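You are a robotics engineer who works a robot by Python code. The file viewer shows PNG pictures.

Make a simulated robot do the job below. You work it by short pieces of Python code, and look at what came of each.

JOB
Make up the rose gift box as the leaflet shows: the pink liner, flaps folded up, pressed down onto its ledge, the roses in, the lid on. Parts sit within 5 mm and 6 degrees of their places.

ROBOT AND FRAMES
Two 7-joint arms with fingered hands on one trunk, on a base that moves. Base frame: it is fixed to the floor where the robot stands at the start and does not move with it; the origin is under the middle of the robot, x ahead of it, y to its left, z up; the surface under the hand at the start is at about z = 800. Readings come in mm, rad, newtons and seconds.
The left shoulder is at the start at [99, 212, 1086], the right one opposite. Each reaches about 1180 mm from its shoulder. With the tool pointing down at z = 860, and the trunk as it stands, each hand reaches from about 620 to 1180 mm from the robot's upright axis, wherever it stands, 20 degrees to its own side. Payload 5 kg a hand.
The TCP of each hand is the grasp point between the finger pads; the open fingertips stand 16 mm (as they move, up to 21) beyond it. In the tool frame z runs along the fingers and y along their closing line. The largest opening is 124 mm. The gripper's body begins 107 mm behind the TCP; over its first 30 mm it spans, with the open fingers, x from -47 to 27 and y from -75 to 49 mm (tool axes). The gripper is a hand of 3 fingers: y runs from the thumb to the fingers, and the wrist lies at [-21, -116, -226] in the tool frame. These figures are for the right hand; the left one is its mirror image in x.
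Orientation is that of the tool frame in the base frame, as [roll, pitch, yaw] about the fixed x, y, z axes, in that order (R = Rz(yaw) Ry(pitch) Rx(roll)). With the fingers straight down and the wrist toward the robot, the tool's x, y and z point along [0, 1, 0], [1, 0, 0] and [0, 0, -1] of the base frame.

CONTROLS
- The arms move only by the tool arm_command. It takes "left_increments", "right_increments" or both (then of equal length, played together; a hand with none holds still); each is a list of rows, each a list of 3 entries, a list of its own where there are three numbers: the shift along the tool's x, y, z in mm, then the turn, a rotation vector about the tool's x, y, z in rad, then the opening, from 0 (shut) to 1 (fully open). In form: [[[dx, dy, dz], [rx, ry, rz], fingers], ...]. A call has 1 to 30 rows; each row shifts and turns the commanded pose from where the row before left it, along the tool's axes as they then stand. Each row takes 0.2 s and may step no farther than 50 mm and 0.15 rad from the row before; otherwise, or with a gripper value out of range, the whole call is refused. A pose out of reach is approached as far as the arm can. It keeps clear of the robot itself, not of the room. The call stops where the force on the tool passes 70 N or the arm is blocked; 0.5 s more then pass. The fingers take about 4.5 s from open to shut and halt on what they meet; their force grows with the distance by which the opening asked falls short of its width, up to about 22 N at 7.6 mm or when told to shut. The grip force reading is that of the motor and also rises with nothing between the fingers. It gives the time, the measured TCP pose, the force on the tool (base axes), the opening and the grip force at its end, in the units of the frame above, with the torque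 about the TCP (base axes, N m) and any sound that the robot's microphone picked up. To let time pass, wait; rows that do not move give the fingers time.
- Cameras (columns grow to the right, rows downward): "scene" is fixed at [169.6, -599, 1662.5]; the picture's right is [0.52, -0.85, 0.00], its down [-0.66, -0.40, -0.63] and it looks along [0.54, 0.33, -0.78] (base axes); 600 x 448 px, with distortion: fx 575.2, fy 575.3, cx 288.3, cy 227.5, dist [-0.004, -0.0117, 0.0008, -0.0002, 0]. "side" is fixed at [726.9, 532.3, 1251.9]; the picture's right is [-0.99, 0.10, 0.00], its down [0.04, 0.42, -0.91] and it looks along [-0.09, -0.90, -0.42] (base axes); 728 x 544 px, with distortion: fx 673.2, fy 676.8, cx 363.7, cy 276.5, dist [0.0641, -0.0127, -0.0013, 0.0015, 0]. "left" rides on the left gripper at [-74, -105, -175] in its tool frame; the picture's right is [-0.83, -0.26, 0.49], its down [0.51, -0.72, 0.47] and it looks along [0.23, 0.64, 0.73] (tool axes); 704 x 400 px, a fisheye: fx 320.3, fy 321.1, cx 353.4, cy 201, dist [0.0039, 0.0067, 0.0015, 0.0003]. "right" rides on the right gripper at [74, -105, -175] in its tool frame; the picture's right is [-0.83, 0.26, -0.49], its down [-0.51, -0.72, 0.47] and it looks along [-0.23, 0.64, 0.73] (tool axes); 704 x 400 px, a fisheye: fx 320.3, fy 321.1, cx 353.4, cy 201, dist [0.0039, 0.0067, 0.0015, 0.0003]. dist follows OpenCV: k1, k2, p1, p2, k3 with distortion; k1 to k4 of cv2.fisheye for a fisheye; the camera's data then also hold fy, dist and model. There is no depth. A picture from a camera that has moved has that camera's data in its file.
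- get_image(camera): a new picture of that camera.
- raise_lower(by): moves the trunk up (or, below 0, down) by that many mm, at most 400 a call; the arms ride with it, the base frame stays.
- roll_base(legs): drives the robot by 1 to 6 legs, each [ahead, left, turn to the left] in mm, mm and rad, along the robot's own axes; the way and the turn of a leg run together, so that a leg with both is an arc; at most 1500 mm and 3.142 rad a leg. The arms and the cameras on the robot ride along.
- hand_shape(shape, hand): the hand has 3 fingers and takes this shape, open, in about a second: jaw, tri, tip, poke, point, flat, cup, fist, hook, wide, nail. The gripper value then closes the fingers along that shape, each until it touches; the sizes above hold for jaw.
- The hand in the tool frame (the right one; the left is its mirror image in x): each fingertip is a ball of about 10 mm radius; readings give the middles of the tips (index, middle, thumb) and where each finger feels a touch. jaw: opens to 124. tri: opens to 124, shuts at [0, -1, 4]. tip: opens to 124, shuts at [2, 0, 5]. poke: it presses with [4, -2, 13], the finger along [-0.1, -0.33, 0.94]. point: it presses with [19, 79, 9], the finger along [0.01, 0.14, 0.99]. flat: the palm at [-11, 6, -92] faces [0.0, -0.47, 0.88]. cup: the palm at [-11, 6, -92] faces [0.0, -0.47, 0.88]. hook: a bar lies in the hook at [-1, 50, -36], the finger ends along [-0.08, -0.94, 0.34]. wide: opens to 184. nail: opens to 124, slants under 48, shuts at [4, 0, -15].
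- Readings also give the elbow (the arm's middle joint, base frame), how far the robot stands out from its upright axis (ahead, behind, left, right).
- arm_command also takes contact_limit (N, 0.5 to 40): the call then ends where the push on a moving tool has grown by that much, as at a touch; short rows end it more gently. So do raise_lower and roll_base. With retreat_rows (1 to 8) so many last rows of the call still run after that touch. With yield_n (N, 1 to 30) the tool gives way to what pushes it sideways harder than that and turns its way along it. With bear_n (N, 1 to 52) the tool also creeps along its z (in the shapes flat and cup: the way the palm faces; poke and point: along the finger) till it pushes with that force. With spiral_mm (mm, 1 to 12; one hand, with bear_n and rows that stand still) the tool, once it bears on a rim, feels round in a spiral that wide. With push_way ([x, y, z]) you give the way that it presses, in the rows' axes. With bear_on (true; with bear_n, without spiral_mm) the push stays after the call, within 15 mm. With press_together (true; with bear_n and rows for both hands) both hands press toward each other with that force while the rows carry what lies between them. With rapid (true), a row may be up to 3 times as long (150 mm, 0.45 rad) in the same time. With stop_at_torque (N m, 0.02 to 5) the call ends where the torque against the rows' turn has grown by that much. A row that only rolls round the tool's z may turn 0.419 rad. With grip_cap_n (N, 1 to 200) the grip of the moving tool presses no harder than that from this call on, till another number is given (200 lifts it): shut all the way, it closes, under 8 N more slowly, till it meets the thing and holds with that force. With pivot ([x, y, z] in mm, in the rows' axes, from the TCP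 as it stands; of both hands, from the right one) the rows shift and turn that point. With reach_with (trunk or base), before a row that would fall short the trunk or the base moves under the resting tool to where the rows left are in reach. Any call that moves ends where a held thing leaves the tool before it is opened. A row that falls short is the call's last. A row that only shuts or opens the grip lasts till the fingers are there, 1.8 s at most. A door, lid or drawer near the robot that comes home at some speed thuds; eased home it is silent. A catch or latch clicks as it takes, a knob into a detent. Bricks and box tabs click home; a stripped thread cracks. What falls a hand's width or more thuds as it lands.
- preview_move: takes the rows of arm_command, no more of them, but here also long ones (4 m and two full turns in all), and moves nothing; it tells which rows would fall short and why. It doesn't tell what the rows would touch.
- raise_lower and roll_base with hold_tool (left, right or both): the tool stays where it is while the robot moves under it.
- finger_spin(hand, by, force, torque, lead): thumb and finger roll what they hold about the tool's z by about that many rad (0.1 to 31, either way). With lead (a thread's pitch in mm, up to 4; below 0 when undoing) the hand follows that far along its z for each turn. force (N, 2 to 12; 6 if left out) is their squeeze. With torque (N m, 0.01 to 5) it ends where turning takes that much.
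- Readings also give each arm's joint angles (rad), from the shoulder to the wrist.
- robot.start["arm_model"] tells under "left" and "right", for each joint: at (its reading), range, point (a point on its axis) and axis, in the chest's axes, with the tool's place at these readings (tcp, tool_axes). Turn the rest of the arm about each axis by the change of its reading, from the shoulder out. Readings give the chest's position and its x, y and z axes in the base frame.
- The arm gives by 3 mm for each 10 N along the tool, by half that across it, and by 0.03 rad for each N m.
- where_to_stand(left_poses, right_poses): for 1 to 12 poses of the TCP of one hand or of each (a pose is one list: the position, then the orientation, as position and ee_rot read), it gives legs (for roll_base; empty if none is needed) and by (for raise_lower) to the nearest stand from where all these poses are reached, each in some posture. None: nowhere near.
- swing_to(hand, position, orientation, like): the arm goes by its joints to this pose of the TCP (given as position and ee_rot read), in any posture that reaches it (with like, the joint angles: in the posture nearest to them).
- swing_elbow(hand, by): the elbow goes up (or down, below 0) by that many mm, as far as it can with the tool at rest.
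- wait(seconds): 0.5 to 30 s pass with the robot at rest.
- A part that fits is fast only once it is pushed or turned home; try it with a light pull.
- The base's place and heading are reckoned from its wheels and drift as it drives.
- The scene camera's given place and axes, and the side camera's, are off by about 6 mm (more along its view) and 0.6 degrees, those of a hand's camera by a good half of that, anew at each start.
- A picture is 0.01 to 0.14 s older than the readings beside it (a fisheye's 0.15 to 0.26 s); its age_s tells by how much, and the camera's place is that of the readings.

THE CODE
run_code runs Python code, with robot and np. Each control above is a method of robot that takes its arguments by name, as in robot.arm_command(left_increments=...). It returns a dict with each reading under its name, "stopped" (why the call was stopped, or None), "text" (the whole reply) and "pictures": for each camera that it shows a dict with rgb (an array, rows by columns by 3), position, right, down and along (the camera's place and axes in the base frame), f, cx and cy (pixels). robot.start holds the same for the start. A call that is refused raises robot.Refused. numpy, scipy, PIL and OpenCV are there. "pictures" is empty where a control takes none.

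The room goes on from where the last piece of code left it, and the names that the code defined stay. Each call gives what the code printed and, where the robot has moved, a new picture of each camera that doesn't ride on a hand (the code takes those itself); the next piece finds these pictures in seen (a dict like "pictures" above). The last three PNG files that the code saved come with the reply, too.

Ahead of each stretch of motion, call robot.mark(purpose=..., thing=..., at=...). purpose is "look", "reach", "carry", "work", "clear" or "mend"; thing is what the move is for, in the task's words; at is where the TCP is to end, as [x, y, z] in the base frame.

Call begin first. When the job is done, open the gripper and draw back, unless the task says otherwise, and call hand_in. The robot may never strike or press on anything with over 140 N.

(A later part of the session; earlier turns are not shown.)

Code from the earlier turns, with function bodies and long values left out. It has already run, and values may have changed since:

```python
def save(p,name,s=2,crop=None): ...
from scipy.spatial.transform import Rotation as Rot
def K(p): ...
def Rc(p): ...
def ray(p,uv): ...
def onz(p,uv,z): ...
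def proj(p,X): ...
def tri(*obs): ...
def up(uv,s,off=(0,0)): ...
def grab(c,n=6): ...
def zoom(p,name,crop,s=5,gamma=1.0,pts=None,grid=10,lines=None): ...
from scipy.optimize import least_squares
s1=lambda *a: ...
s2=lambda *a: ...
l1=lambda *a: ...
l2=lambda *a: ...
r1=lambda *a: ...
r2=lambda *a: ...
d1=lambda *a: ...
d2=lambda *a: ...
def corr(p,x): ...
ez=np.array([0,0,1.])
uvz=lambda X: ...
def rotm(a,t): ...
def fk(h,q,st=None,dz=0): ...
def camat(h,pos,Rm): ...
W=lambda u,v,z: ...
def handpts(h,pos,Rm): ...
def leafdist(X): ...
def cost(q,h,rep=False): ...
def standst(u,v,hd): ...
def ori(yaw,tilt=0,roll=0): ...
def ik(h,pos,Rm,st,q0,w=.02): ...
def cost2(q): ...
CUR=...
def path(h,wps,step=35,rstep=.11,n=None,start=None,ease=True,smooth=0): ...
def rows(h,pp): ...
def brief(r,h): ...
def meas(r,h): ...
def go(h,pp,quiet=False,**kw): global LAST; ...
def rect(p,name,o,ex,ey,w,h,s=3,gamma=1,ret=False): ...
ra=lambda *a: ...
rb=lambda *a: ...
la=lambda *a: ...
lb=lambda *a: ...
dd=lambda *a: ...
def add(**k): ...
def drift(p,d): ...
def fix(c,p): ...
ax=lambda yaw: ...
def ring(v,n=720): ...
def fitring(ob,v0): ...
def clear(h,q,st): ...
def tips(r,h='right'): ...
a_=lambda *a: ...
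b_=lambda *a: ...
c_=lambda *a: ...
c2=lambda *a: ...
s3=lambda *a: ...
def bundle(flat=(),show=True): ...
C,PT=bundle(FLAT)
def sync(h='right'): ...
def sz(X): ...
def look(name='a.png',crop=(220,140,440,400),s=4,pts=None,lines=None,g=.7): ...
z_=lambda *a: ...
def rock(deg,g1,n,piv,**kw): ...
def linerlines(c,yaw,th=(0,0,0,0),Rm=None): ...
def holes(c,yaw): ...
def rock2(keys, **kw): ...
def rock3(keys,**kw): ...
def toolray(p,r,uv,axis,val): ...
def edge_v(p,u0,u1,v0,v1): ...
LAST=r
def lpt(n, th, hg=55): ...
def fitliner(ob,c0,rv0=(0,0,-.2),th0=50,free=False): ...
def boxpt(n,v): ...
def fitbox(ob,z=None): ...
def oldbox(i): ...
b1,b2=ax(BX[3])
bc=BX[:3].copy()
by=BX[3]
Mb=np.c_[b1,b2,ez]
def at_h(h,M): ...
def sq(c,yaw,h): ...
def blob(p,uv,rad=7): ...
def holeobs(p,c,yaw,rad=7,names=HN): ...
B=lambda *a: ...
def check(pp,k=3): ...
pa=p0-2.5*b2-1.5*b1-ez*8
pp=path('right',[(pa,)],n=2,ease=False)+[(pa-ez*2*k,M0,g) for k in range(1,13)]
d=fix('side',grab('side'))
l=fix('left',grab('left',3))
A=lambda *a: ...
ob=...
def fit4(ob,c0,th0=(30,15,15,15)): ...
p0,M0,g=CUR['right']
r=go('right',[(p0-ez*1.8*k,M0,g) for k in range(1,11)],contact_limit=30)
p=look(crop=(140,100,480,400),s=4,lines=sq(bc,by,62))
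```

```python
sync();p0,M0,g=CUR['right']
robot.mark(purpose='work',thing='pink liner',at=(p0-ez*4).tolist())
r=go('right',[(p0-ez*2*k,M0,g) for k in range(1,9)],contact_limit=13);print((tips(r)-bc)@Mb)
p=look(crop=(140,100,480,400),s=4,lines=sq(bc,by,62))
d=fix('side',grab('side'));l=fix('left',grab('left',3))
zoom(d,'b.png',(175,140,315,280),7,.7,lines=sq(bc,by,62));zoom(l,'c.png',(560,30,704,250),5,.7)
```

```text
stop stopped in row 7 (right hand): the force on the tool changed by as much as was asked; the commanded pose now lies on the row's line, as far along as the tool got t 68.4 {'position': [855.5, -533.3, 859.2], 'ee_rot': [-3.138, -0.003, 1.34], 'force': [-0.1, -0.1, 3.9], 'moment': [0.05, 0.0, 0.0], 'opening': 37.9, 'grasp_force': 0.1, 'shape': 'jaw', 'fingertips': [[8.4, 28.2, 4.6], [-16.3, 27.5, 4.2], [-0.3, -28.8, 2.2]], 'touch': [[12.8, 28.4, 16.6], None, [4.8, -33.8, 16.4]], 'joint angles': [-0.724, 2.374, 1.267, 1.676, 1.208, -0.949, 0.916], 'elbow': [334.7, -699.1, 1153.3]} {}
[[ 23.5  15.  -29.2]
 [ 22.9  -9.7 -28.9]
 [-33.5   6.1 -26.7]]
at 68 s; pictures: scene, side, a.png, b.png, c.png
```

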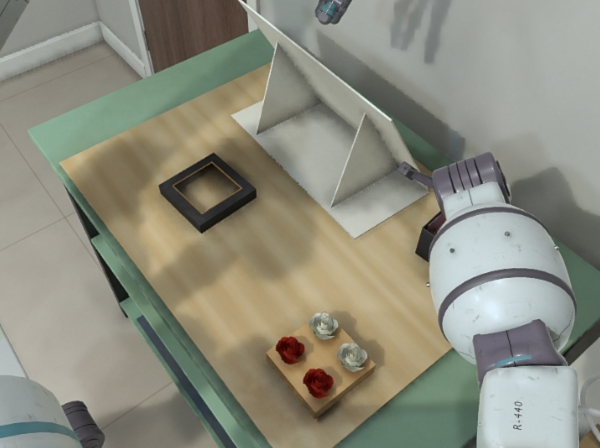

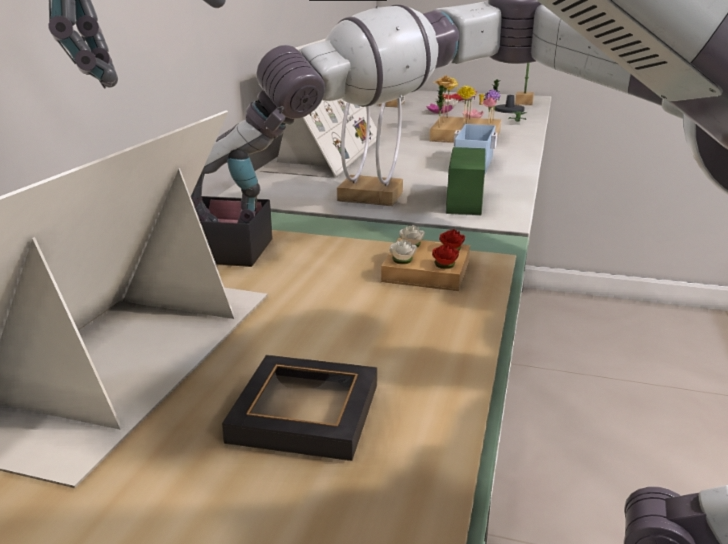

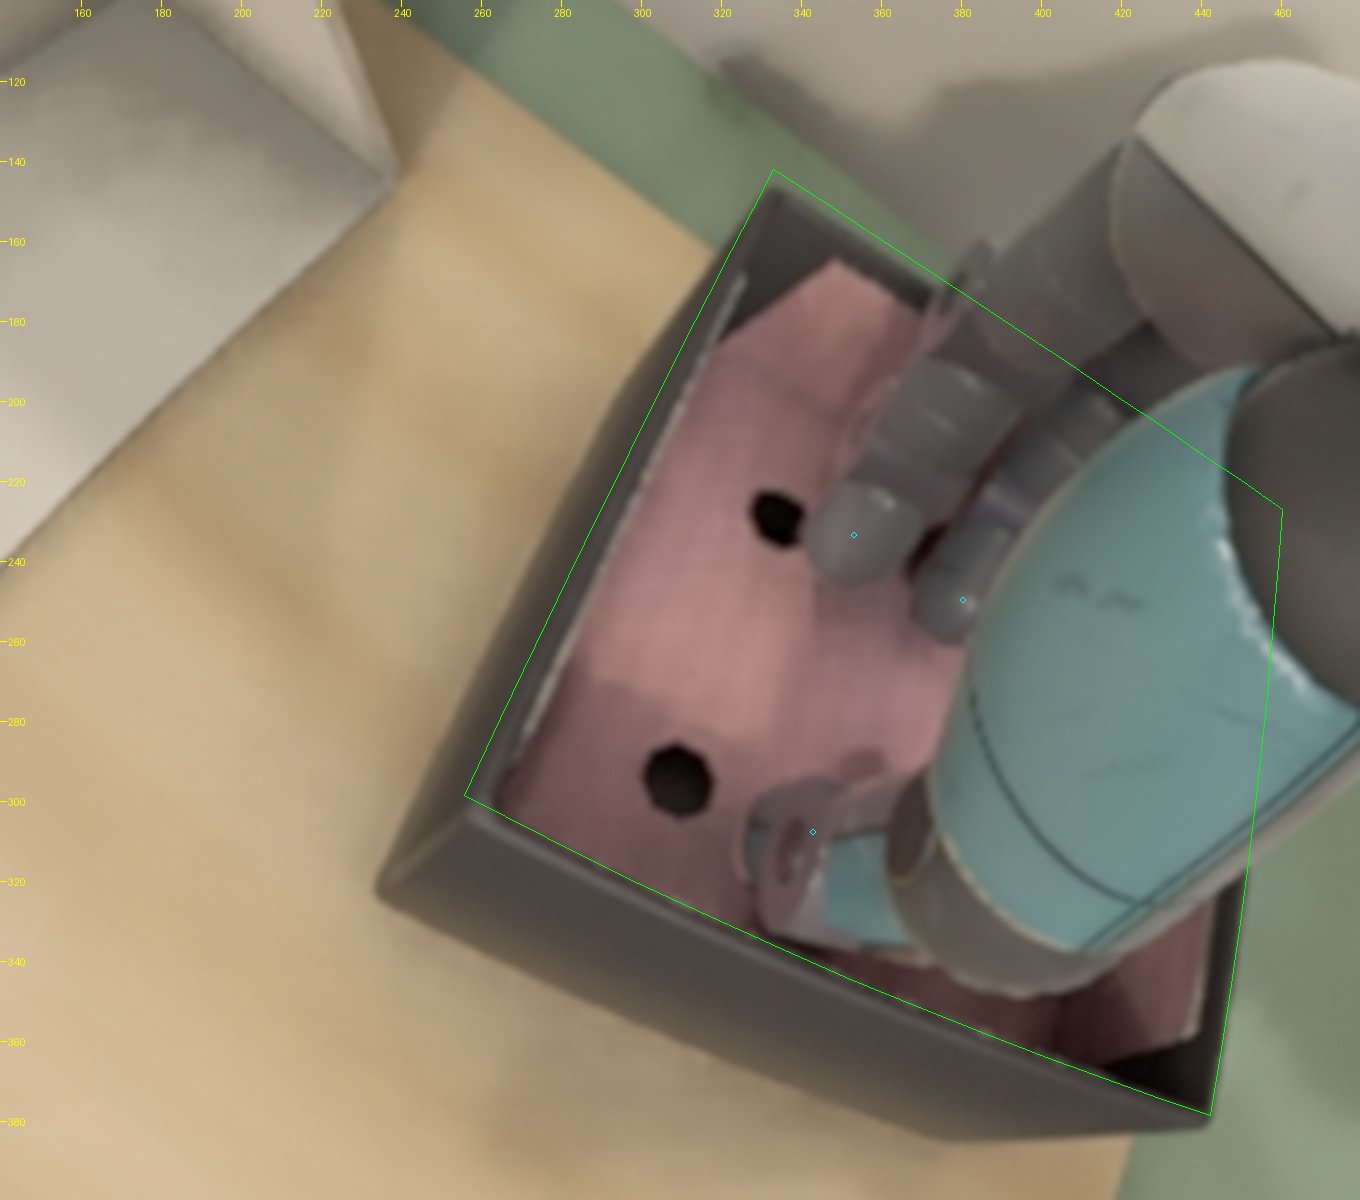

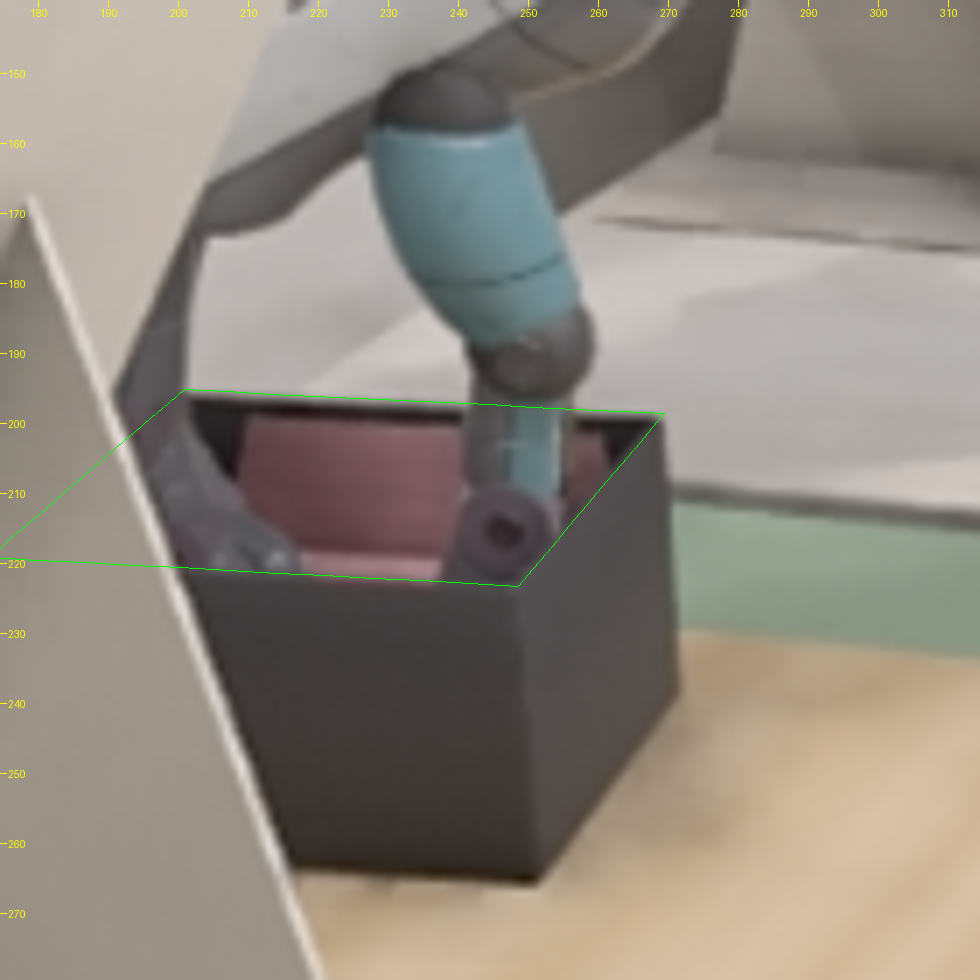

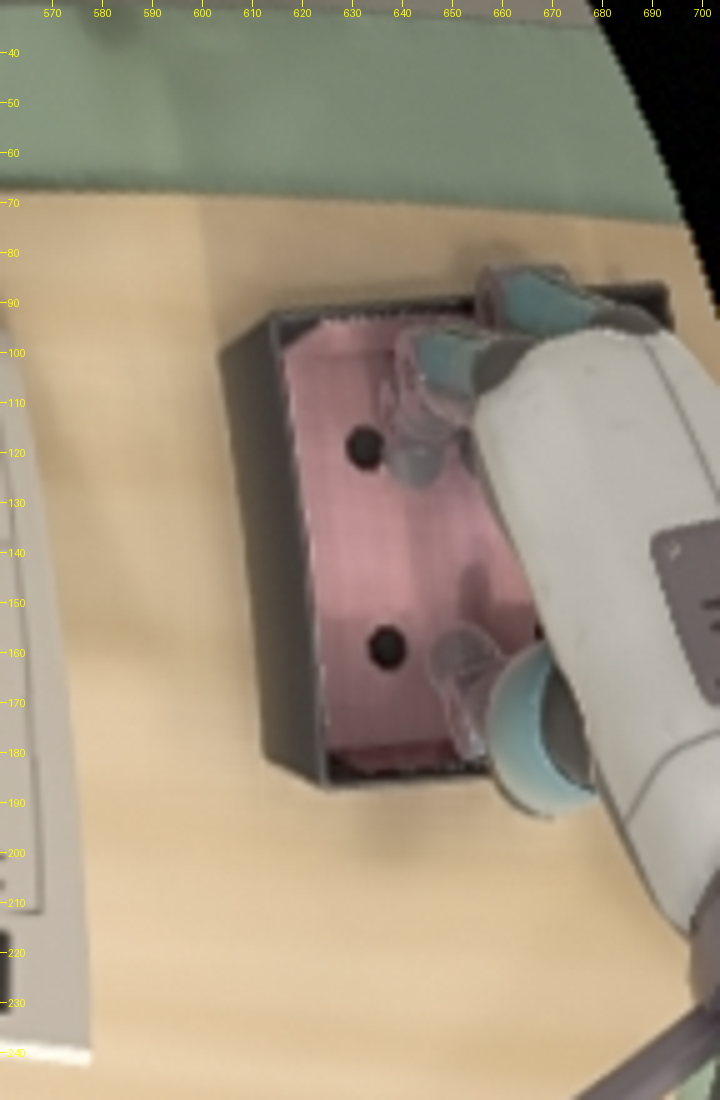

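```python
s=fix('scene',grab('scene',8));d=fix('side',grab('side',8))
kc=np.mean([PT[k] for k in('blkNL','blkNR','blkFR','blkFL')],0);k1,k2=ax(69.8);print(kc)
ob={'wL':[(412,395),(424,385)],'wR':[(586,583),(513,210)],'rL':[(211,543),(886,425)],'rR':[(381,740),(960,255)]}
RO={}
for n,(a,b) in ob.items():
    X,e=tri((s,s3(*a)[1]),(d,dd(*b)[1]));RO[n]=X;print(n,X,e,(X-kc)@k1,(X-kc)@k2)
def circ(c,r_): t=np.linspace(0,2*np.pi,17);P_=[c+r_*np.array([np.cos(a),np.sin(a),0]) for a in t];return list(zip(P_,P_[1:]))
Ls=[];pts=[]
for n,X in RO.items():
    c=X*[1,1,0];Ls+=circ(c+835*ez,16.5)+circ(c+857*ez,21);pts.append(c+870*ez)
zoom(d,'a.png',(365,215,485,295),11,0.8,lines=Ls,pts=pts);zoom(s,'b.png',(255,290,395,425),8,0.8,lines=Ls,pts=pts)
```

```text
[ 532.3 -426.9  836.2]
wL [ 574.7 -407.4  854.9] [0.2, 0.2] 33.12275969511214 32.95891655159964
wR [ 551.6 -470.6  855.6] [0.5, 0.5] 33.22713570980853 -34.36577497943493
rL [ 512.6 -385.   855.5] [0.8, 0.8] -32.948491734425026 32.586184814281246
rR [ 489.2 -447.2  855.4] [0.6, 0.6] -33.40860580094813 -33.87188944908289
at 68 s; pictures: a.png, b.png
```

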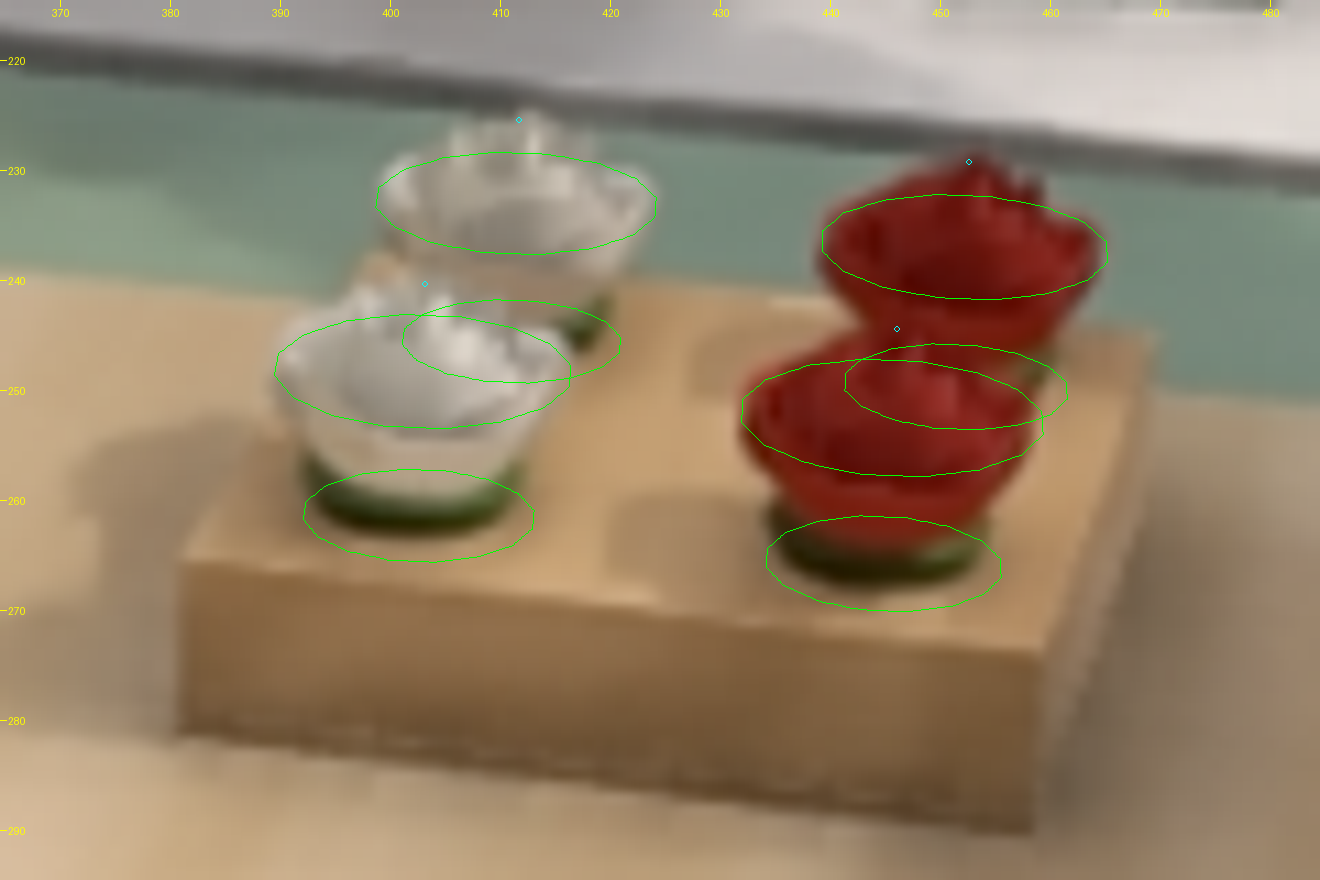

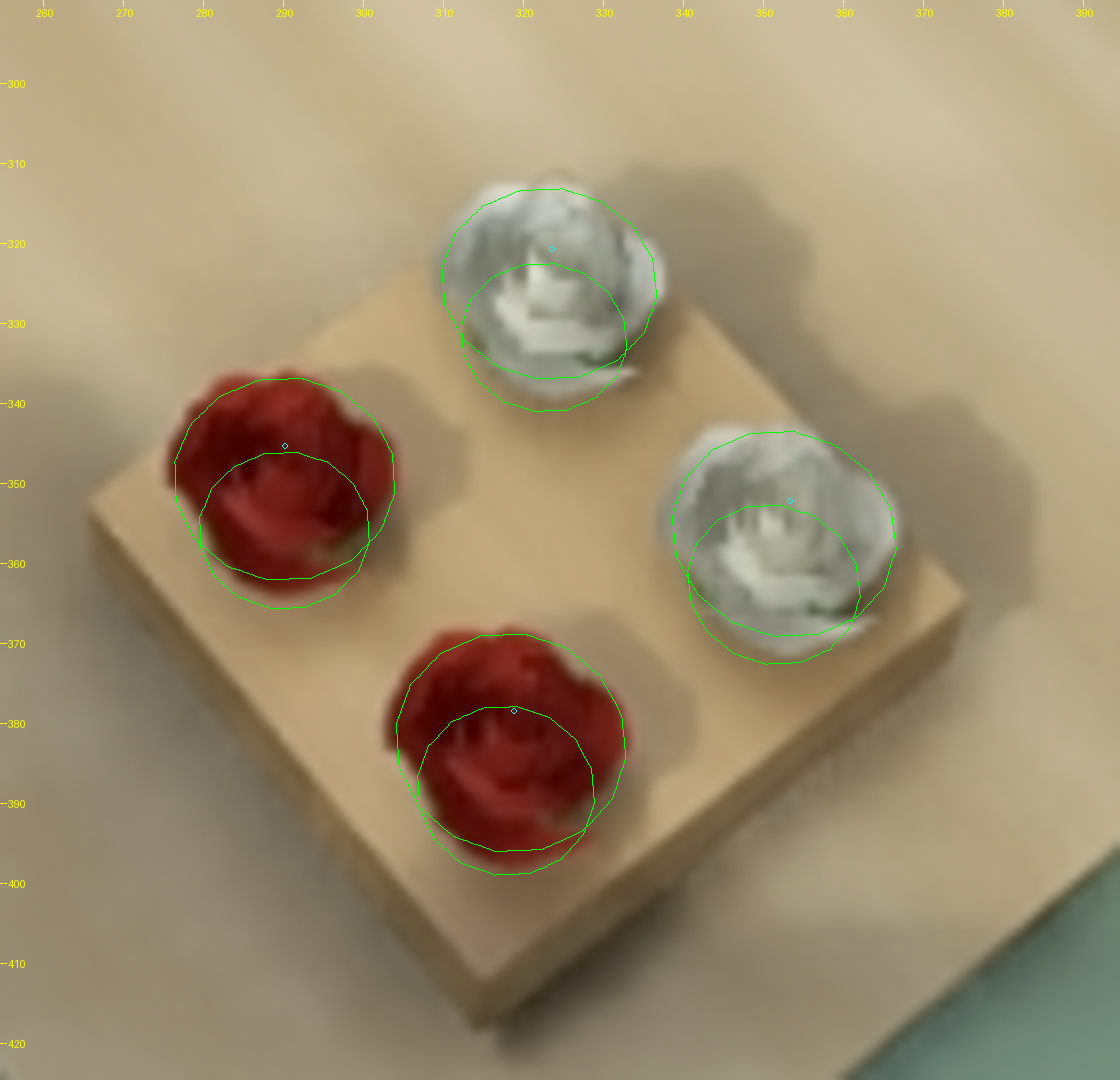

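```python
RO={n:kc*[1,1,0]+33.2*(i*k1+j*k2)-.5*k2+.3*k1+854*ez for n,(i,j) in dict(wL=(1,1),wR=(1,-1),rL=(-1,1),rR=(-1,-1)).items()}
sync();p0,M0,g=CUR['right']
robot.mark(purpose='clear',thing='pink liner',at=(p0+ez*70).tolist())
r=go('right',path('right',[(p0+ez*45,),(p0+ez*72-b1*12,ori(-8),.45)],step=25,smooth=1),quiet=True)
LAST=robot.hand_shape(shape='tip',hand='right');sync();CUR['right']=(*CUR['right'][:2],.47)
R7=fix('right',grab('right',3));zoom(R7,'b.png',(180,140,440,400),4,.7)
GP=np.array([1.5,0,4.3]);M1=ori(by-45,0);pk=RO['wR']-M1@GP
pp=path('right',[(pk+ez*70+k1*30,M1,.47),(pk+ez*32,M1,.47)],step=35,smooth=1)
if check(pp+[(pk,M1,.47)]):
    robot.mark(purpose='reach',thing='white rose',at=pk.tolist())
    r=go('right',pp)
    p=look(crop=(180,140,460,400),lines=circ(RO['wR'],21)+circ(RO['wL'],21));d=fix('side',grab('side',3));zoom(d,'c.png',(355,165,485,295),7,0.8,pts=np.r_[tips(r),[RO['wR']]])
```

```text
{'leaf': 98, 'hoop': 145, 'green': 157, 'wall': 180, 'low': 1026, 'err': 0} 11 every row is in reach
stop None t 73.2 {'position': [552.4, -471.6, 891.4], 'ee_rot': [3.14, 0.003, 2.124], 'force': [-0.2, 0.2, -0.6], 'moment': [-0.03, 0.07, -0.03], 'opening': 57.3, 'grasp_force': 0.0, 'shape': 'tip', 'fingertips': [[0.0, 39.7, 5.4], [-12.4, -5.5, -57.3], [0.0, -40.2, 3.5]], 'joint angles': [-0.628, 1.798, 1.312, 2.3, 1.646, -0.909, 0.002], 'elbow': [69.8, -752.3, 1118.4]} {}
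at 73 s; pictures: scene, side, b.png, a.png, c.png
```

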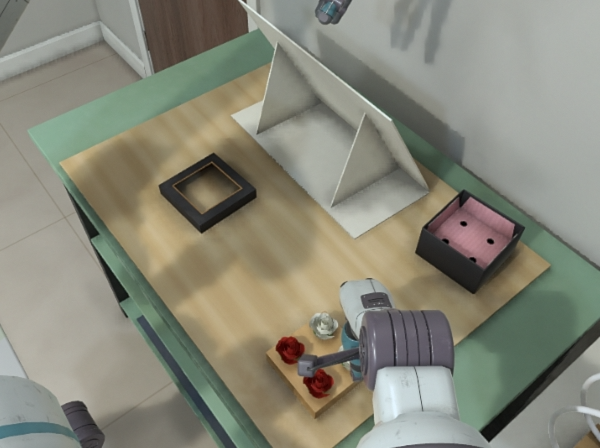

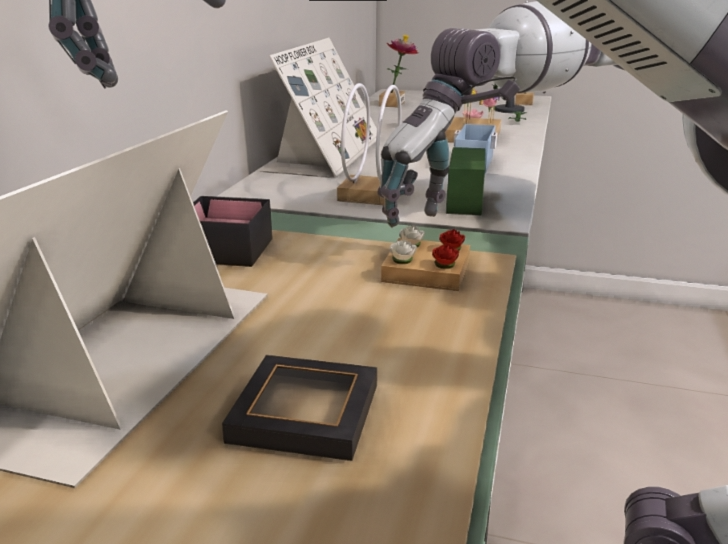

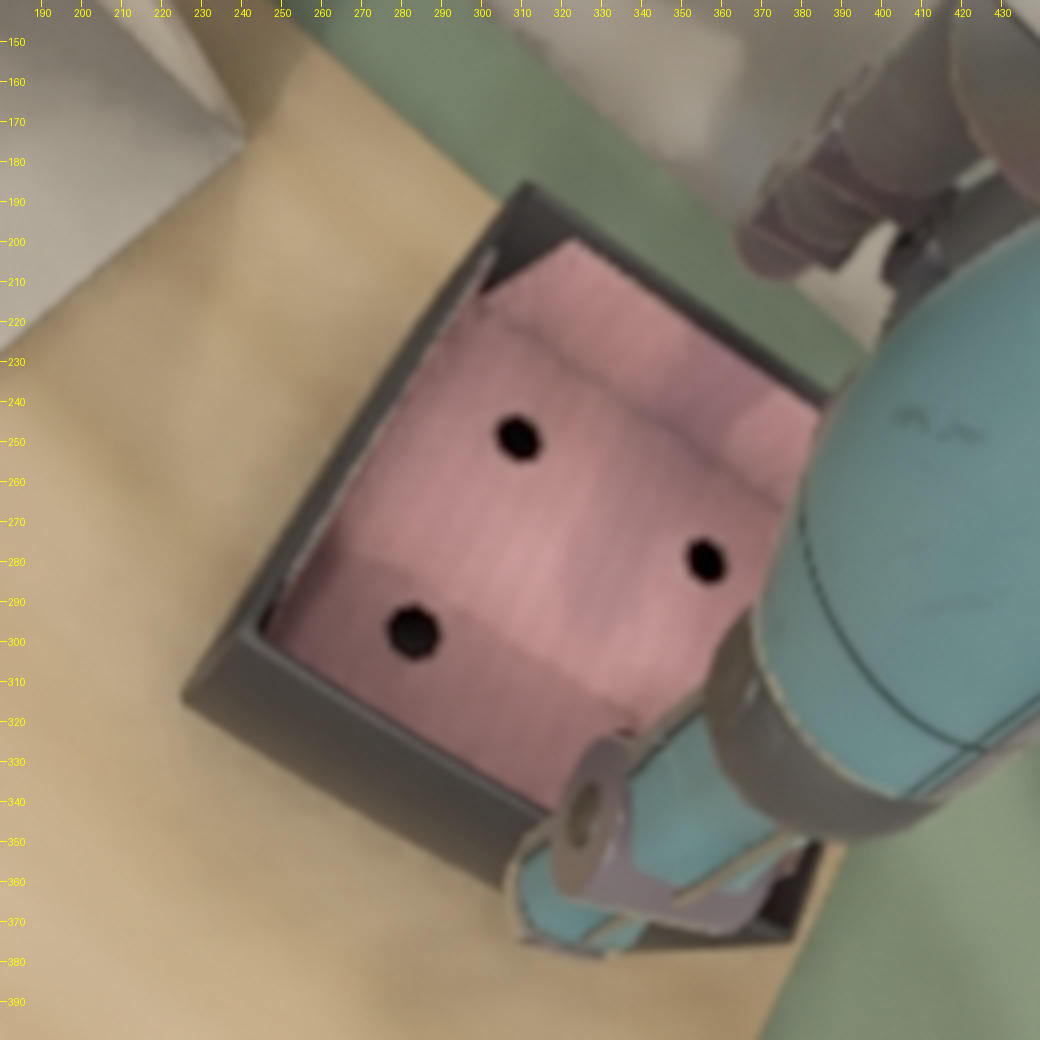

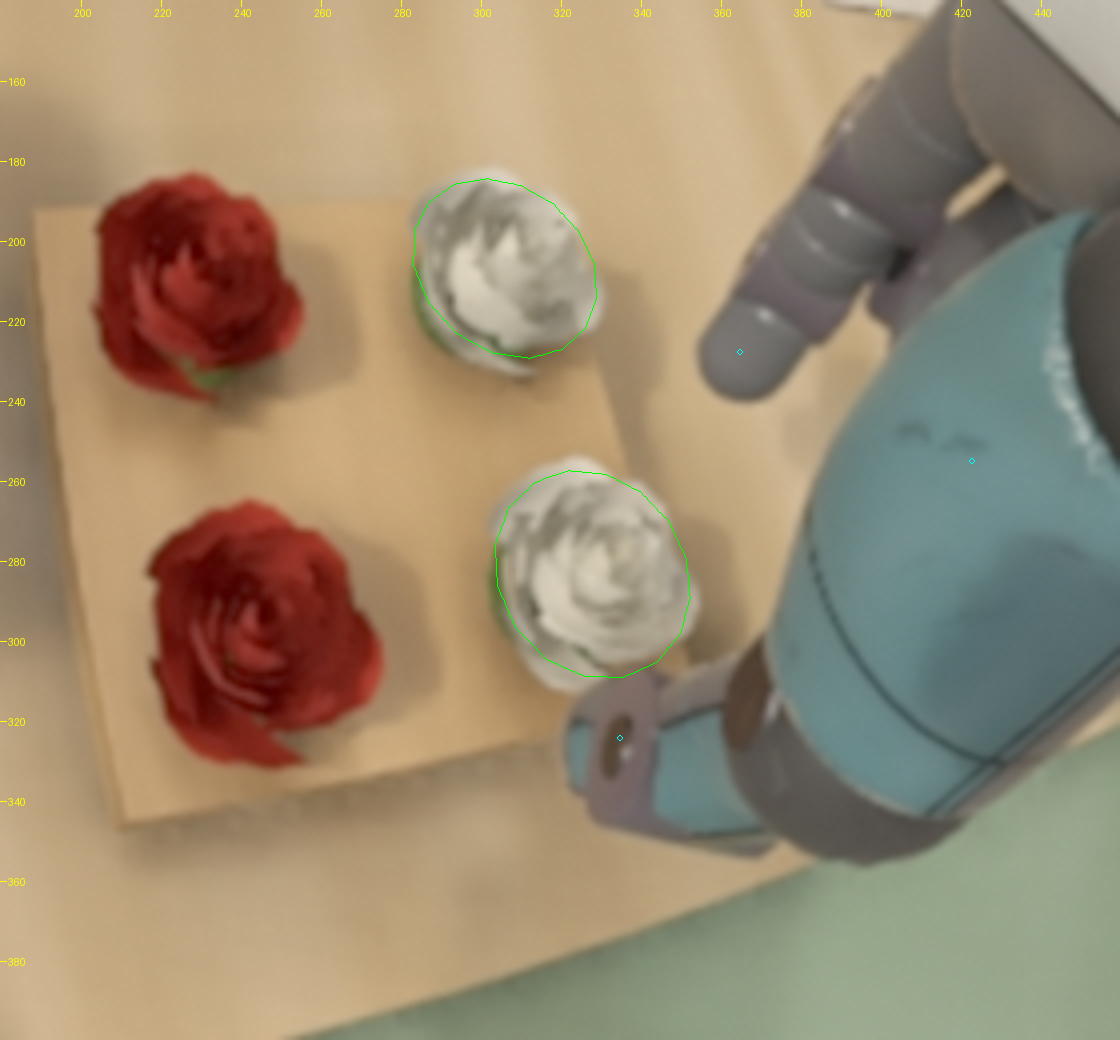

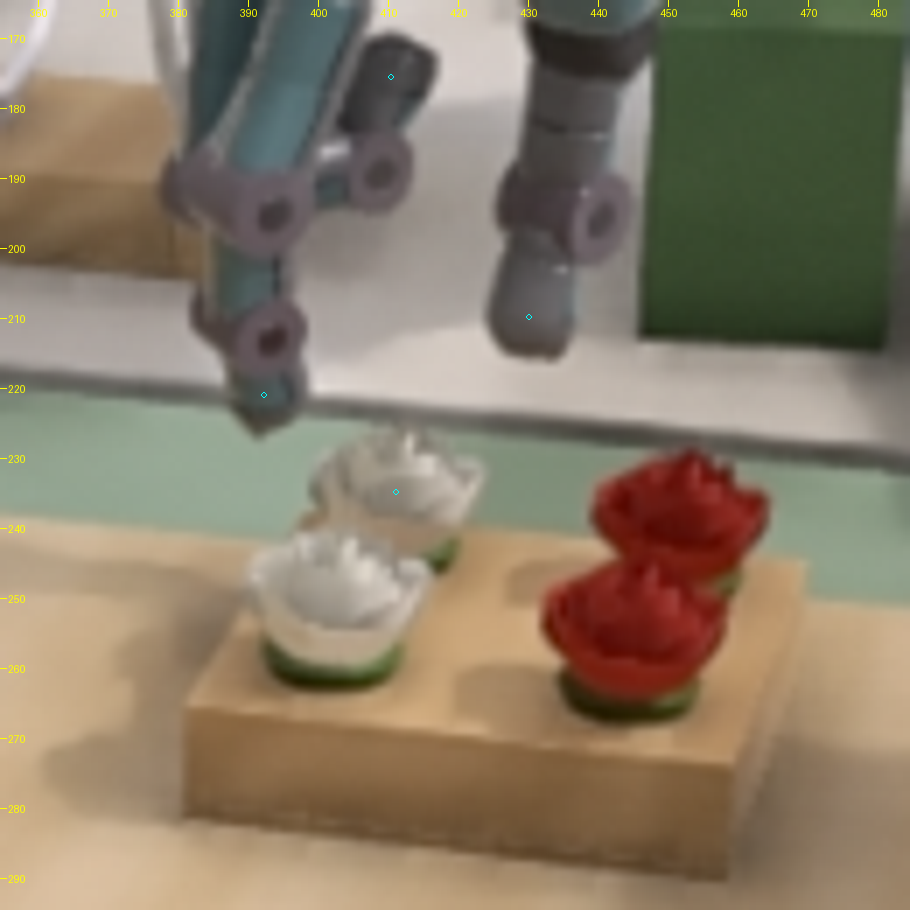

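```python
s=fix('scene',grab('scene',6));lb_=bc*[1,1,0]+843.5*ez
c_l,M_l,_=fitliner(holeobs(s,lb_,by,5,['hFL','hFR'])+holeobs(R7,lb_,by,9,['hFL','hFR','hNL']),lb_);print(Mb.T@(c_l-bc))
print([Mb.T@(onz(q,uv,843.5)-bc) for q,n,uv in holeobs(s,lb_,by,5,['hFL','hFR'])+holeobs(R7,lb_,by,9,['hFL','hFR','hNL'])])
GP=np.array([.5,0,4.4]);pk=RO['wR']-M1@GP
sync();pp=path('right',[(pk,M1,.44)],step=15);pp+=[(pk,M1,0.)]
r=go('right',pp,grip_cap_n=7);print(tips(r));look(crop=(240,160,460,400));
```

```text
centre [ 857.2 -541.6  848.1] rpy [  0.4   1.2 -13.2] flap,hinge,others [50. 55.  0.] rms 0.34
[ -1.1  -1.2 -35.7]
[array([ 28.9,  28.5, -40.3]), array([ 28.5, -28. , -40.3]), array([ 29.7,  25.9, -40.3]), array([ 29.7, -30.7, -40.3]), array([-27.1,  25.9, -40.3])]
stop None t 75.7 {'position': [552.6, -470.4, 856.5], 'ee_rot': [3.141, 0.002, 2.124], 'force': [0.2, 0.1, 0.3], 'moment': [-0.02, 0.01, -0.02], 'opening': 39.1, 'grasp_force': 6.7, 'shape': 'tip', 'fingertips': [[0.9, 30.2, 5.2], [-12.8, -4.8, -64.3], [0.7, -32.4, 3.4]], 'touch': [[1.5, 23.2, 4.2], None, [-0.8, -23.6, 3.1]], 'joint angles': [-0.663, 1.801, 1.262, 2.302, 1.583, -0.853, 0.007], 'elbow': [71.3, -752.6, 1114.5]} {}
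[[ 577.8 -453.8  851.3]
 [ 555.1 -483.7  920.8]
 [ 524.7 -486.8  853.1]]
at 76 s; pictures: scene, side, a.png
```

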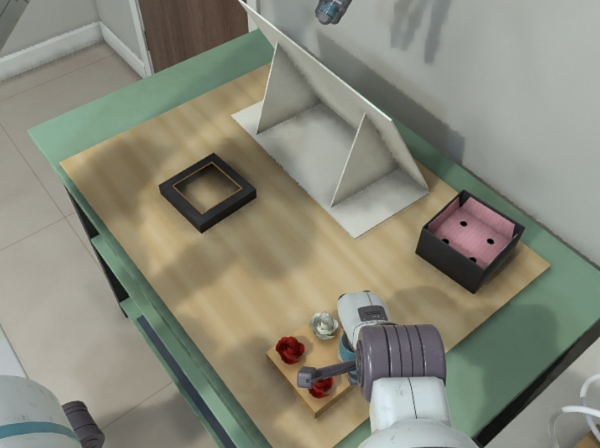

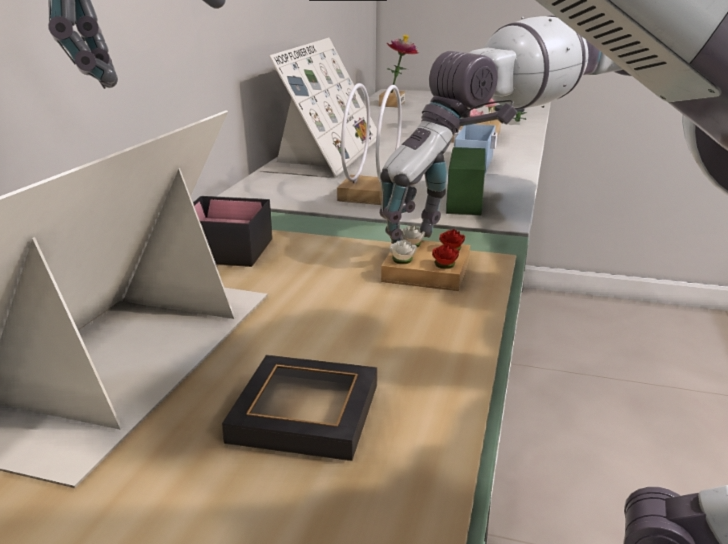

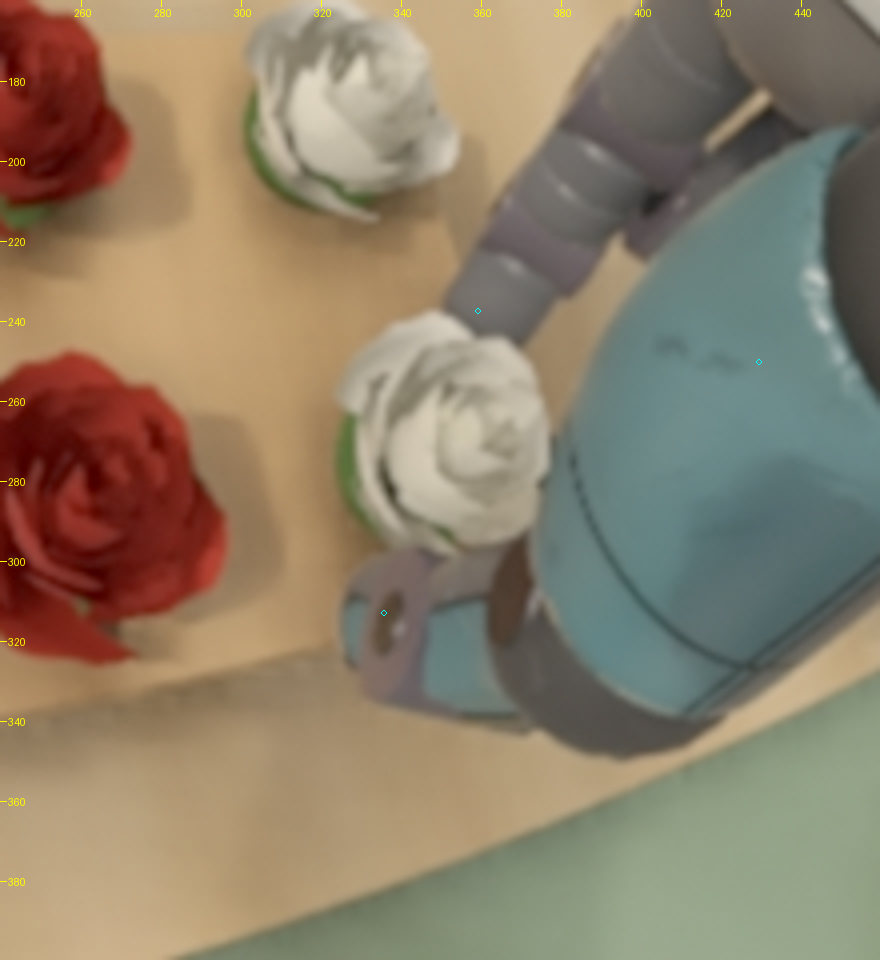

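```python
HOLE={n:h for n,h in zip(['FL','FR','NL','NR'],holes(lb_+.5*b1,by))}
sync();p0,M0,g=CUR['right'];base_t=M0.T@(RO['wR']*[1,1,0]+835.5*ez-p0);print(base_t)
base_t=np.array([.5,-.5,21.]);hv=HOLE['NR']+ez*73-M1@base_t
pp=path('right',[(p0+ez*40,),(p0+ez*88+(hv-p0)*[.25,.25,0],),(hv+ez*6-(hv-p0)*[.15,.15,0],),(hv,M1)],step=32,smooth=1)
pp=[(p0+ez*5,M0,0.),(p0+ez*15,M0,0.),(p0+ez*30,M0,0.)]+pp[1:]
if check(pp+[(hv-ez*65,M1,0)]):
    robot.mark(purpose='carry',thing='white rose',at=(hv-ez*65).tolist())
    r=go('right',pp)
    P_,M_=meas(r,'right');st_=[P_+M_@(base_t+[0,0,k]) for k in(0,10,20,30)]
    p=look(crop=(220,160,460,400),pts=st_+list(HOLE.values()),lines=sq(bc,by,62));d=fix('side',grab('side',4));zoom(d,'c.png',(180,110,300,240),8,0.8,pts=st_)
```

```text
[ 0.6 -0.3 21. ]
{'leaf': 97, 'hoop': 65, 'green': 169, 'wall': 115, 'low': 1033, 'err': 0} 15 every row is in reach
stop None t 79.3 {'position': [826.3, -561.6, 935.9], 'ee_rot': [-3.134, -0.004, 2.125], 'force': [0.9, -0.4, 0.5], 'moment': [-0.03, 0.01, -0.02], 'opening': 38.5, 'grasp_force': 7.4, 'shape': 'tip', 'fingertips': [[0.9, 30.2, 5.2], [-13.1, -3.2, -70.8], [0.7, -32.4, 3.4]], 'touch': [[1.1, 22.7, 4.3], None, [-0.7, -22.9, 3.0]], 'joint angles': [-0.73, 2.302, 1.415, 1.482, 1.936, -0.981, -0.379], 'elbow': [303.0, -715.0, 1153.2]} {}
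at 79 s; pictures: scene, side, a.png, c.png
```

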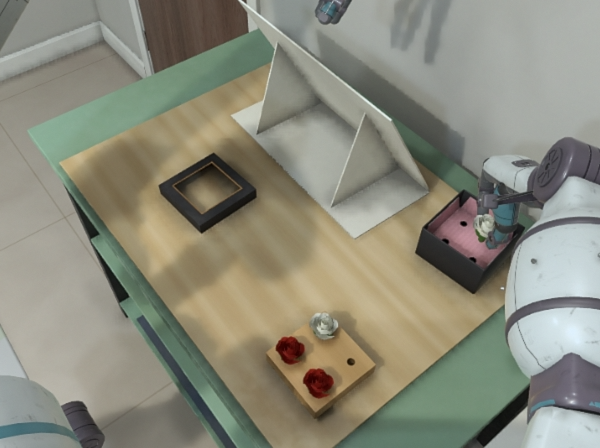

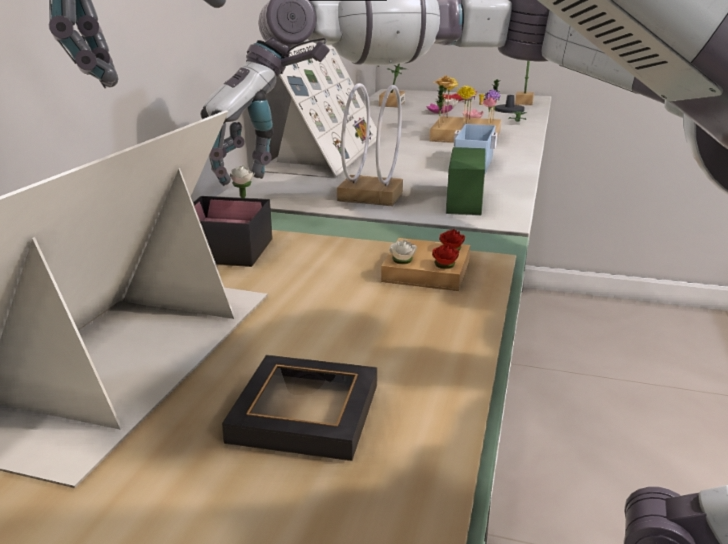

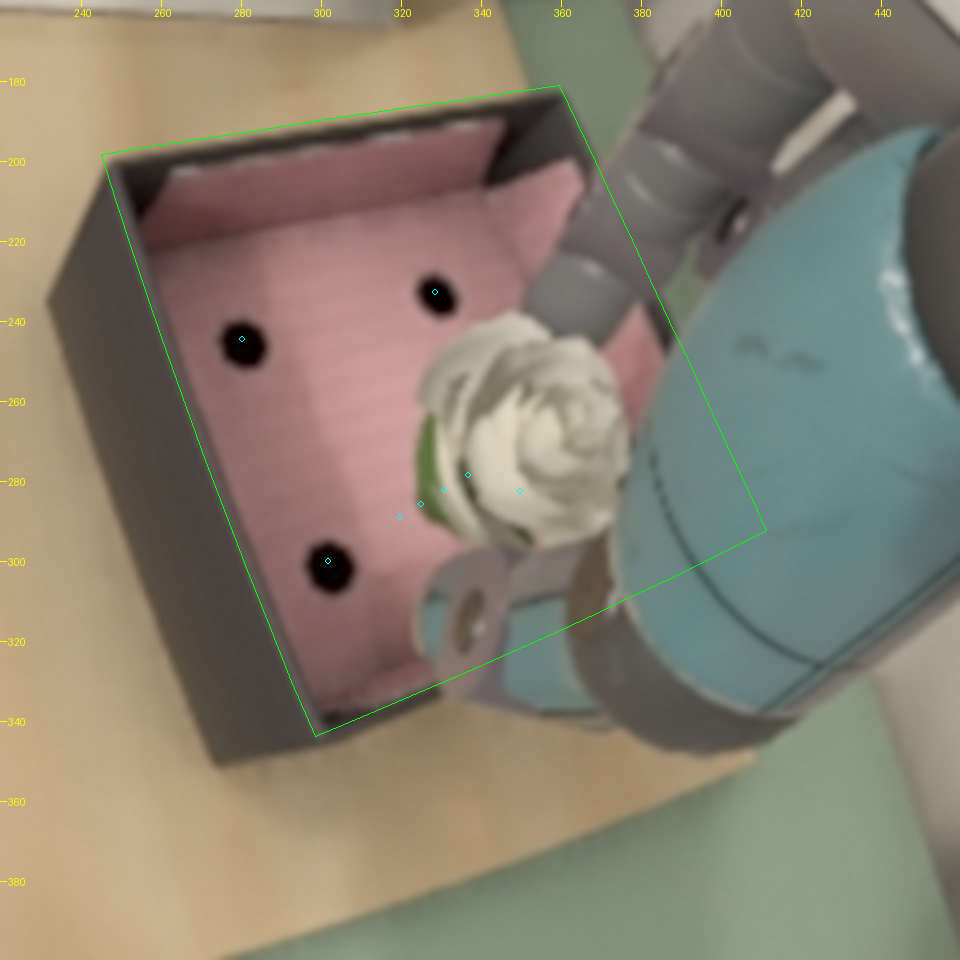

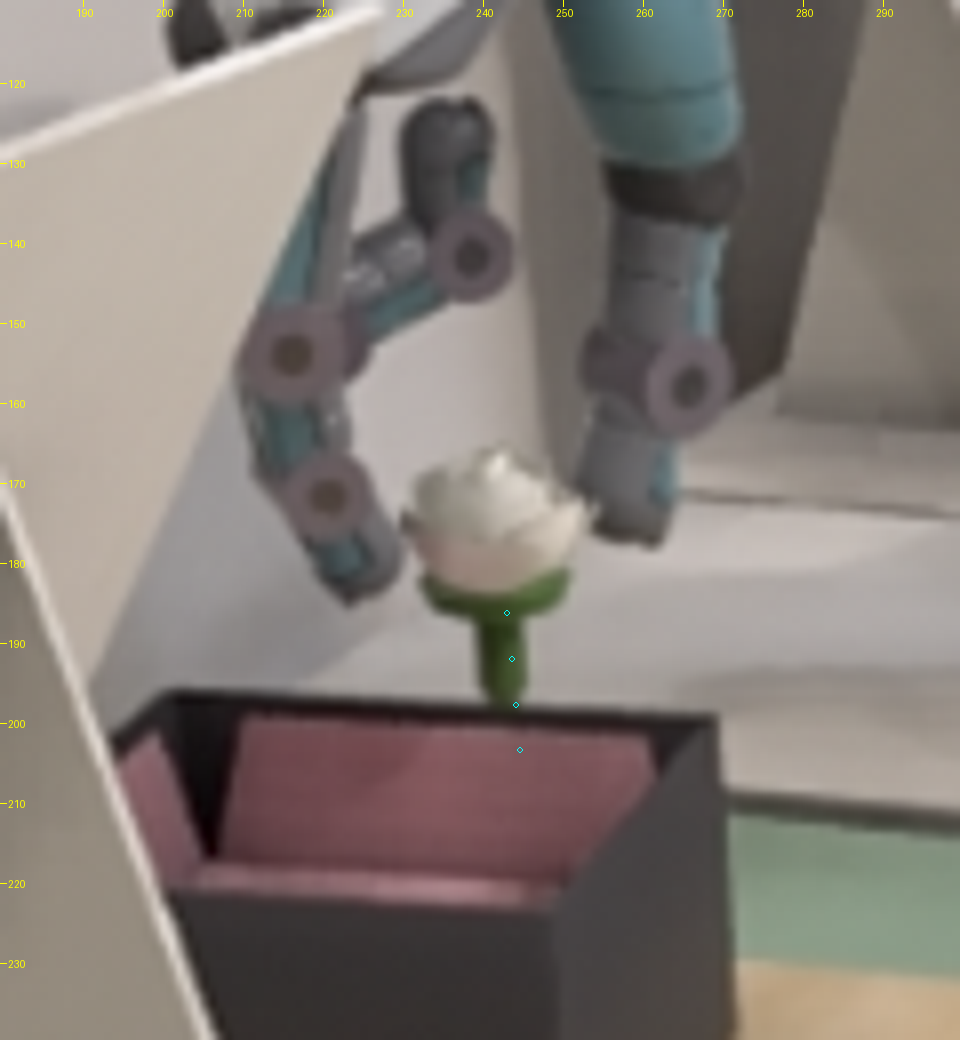

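```python
s=fix('scene',grab('scene',8));p=fix('right',grab('right',8));d=fix('side',grab('side',8))
zoom(s,'a.png',(450,195,520,275),13,.7,pts=st_+[HOLE['NR']]);zoom(p,'b.png',(290,230,390,320),11,.7,pts=st_+list(tips(LAST)));zoom(d,'c.png',(210,150,280,215),14,.8,pts=st_+list(tips(LAST)),lines=[(HOLE['NR'],HOLE['NR']+ez*110)])
```

```text
at 79 s; pictures: a.png, b.png, c.png
```

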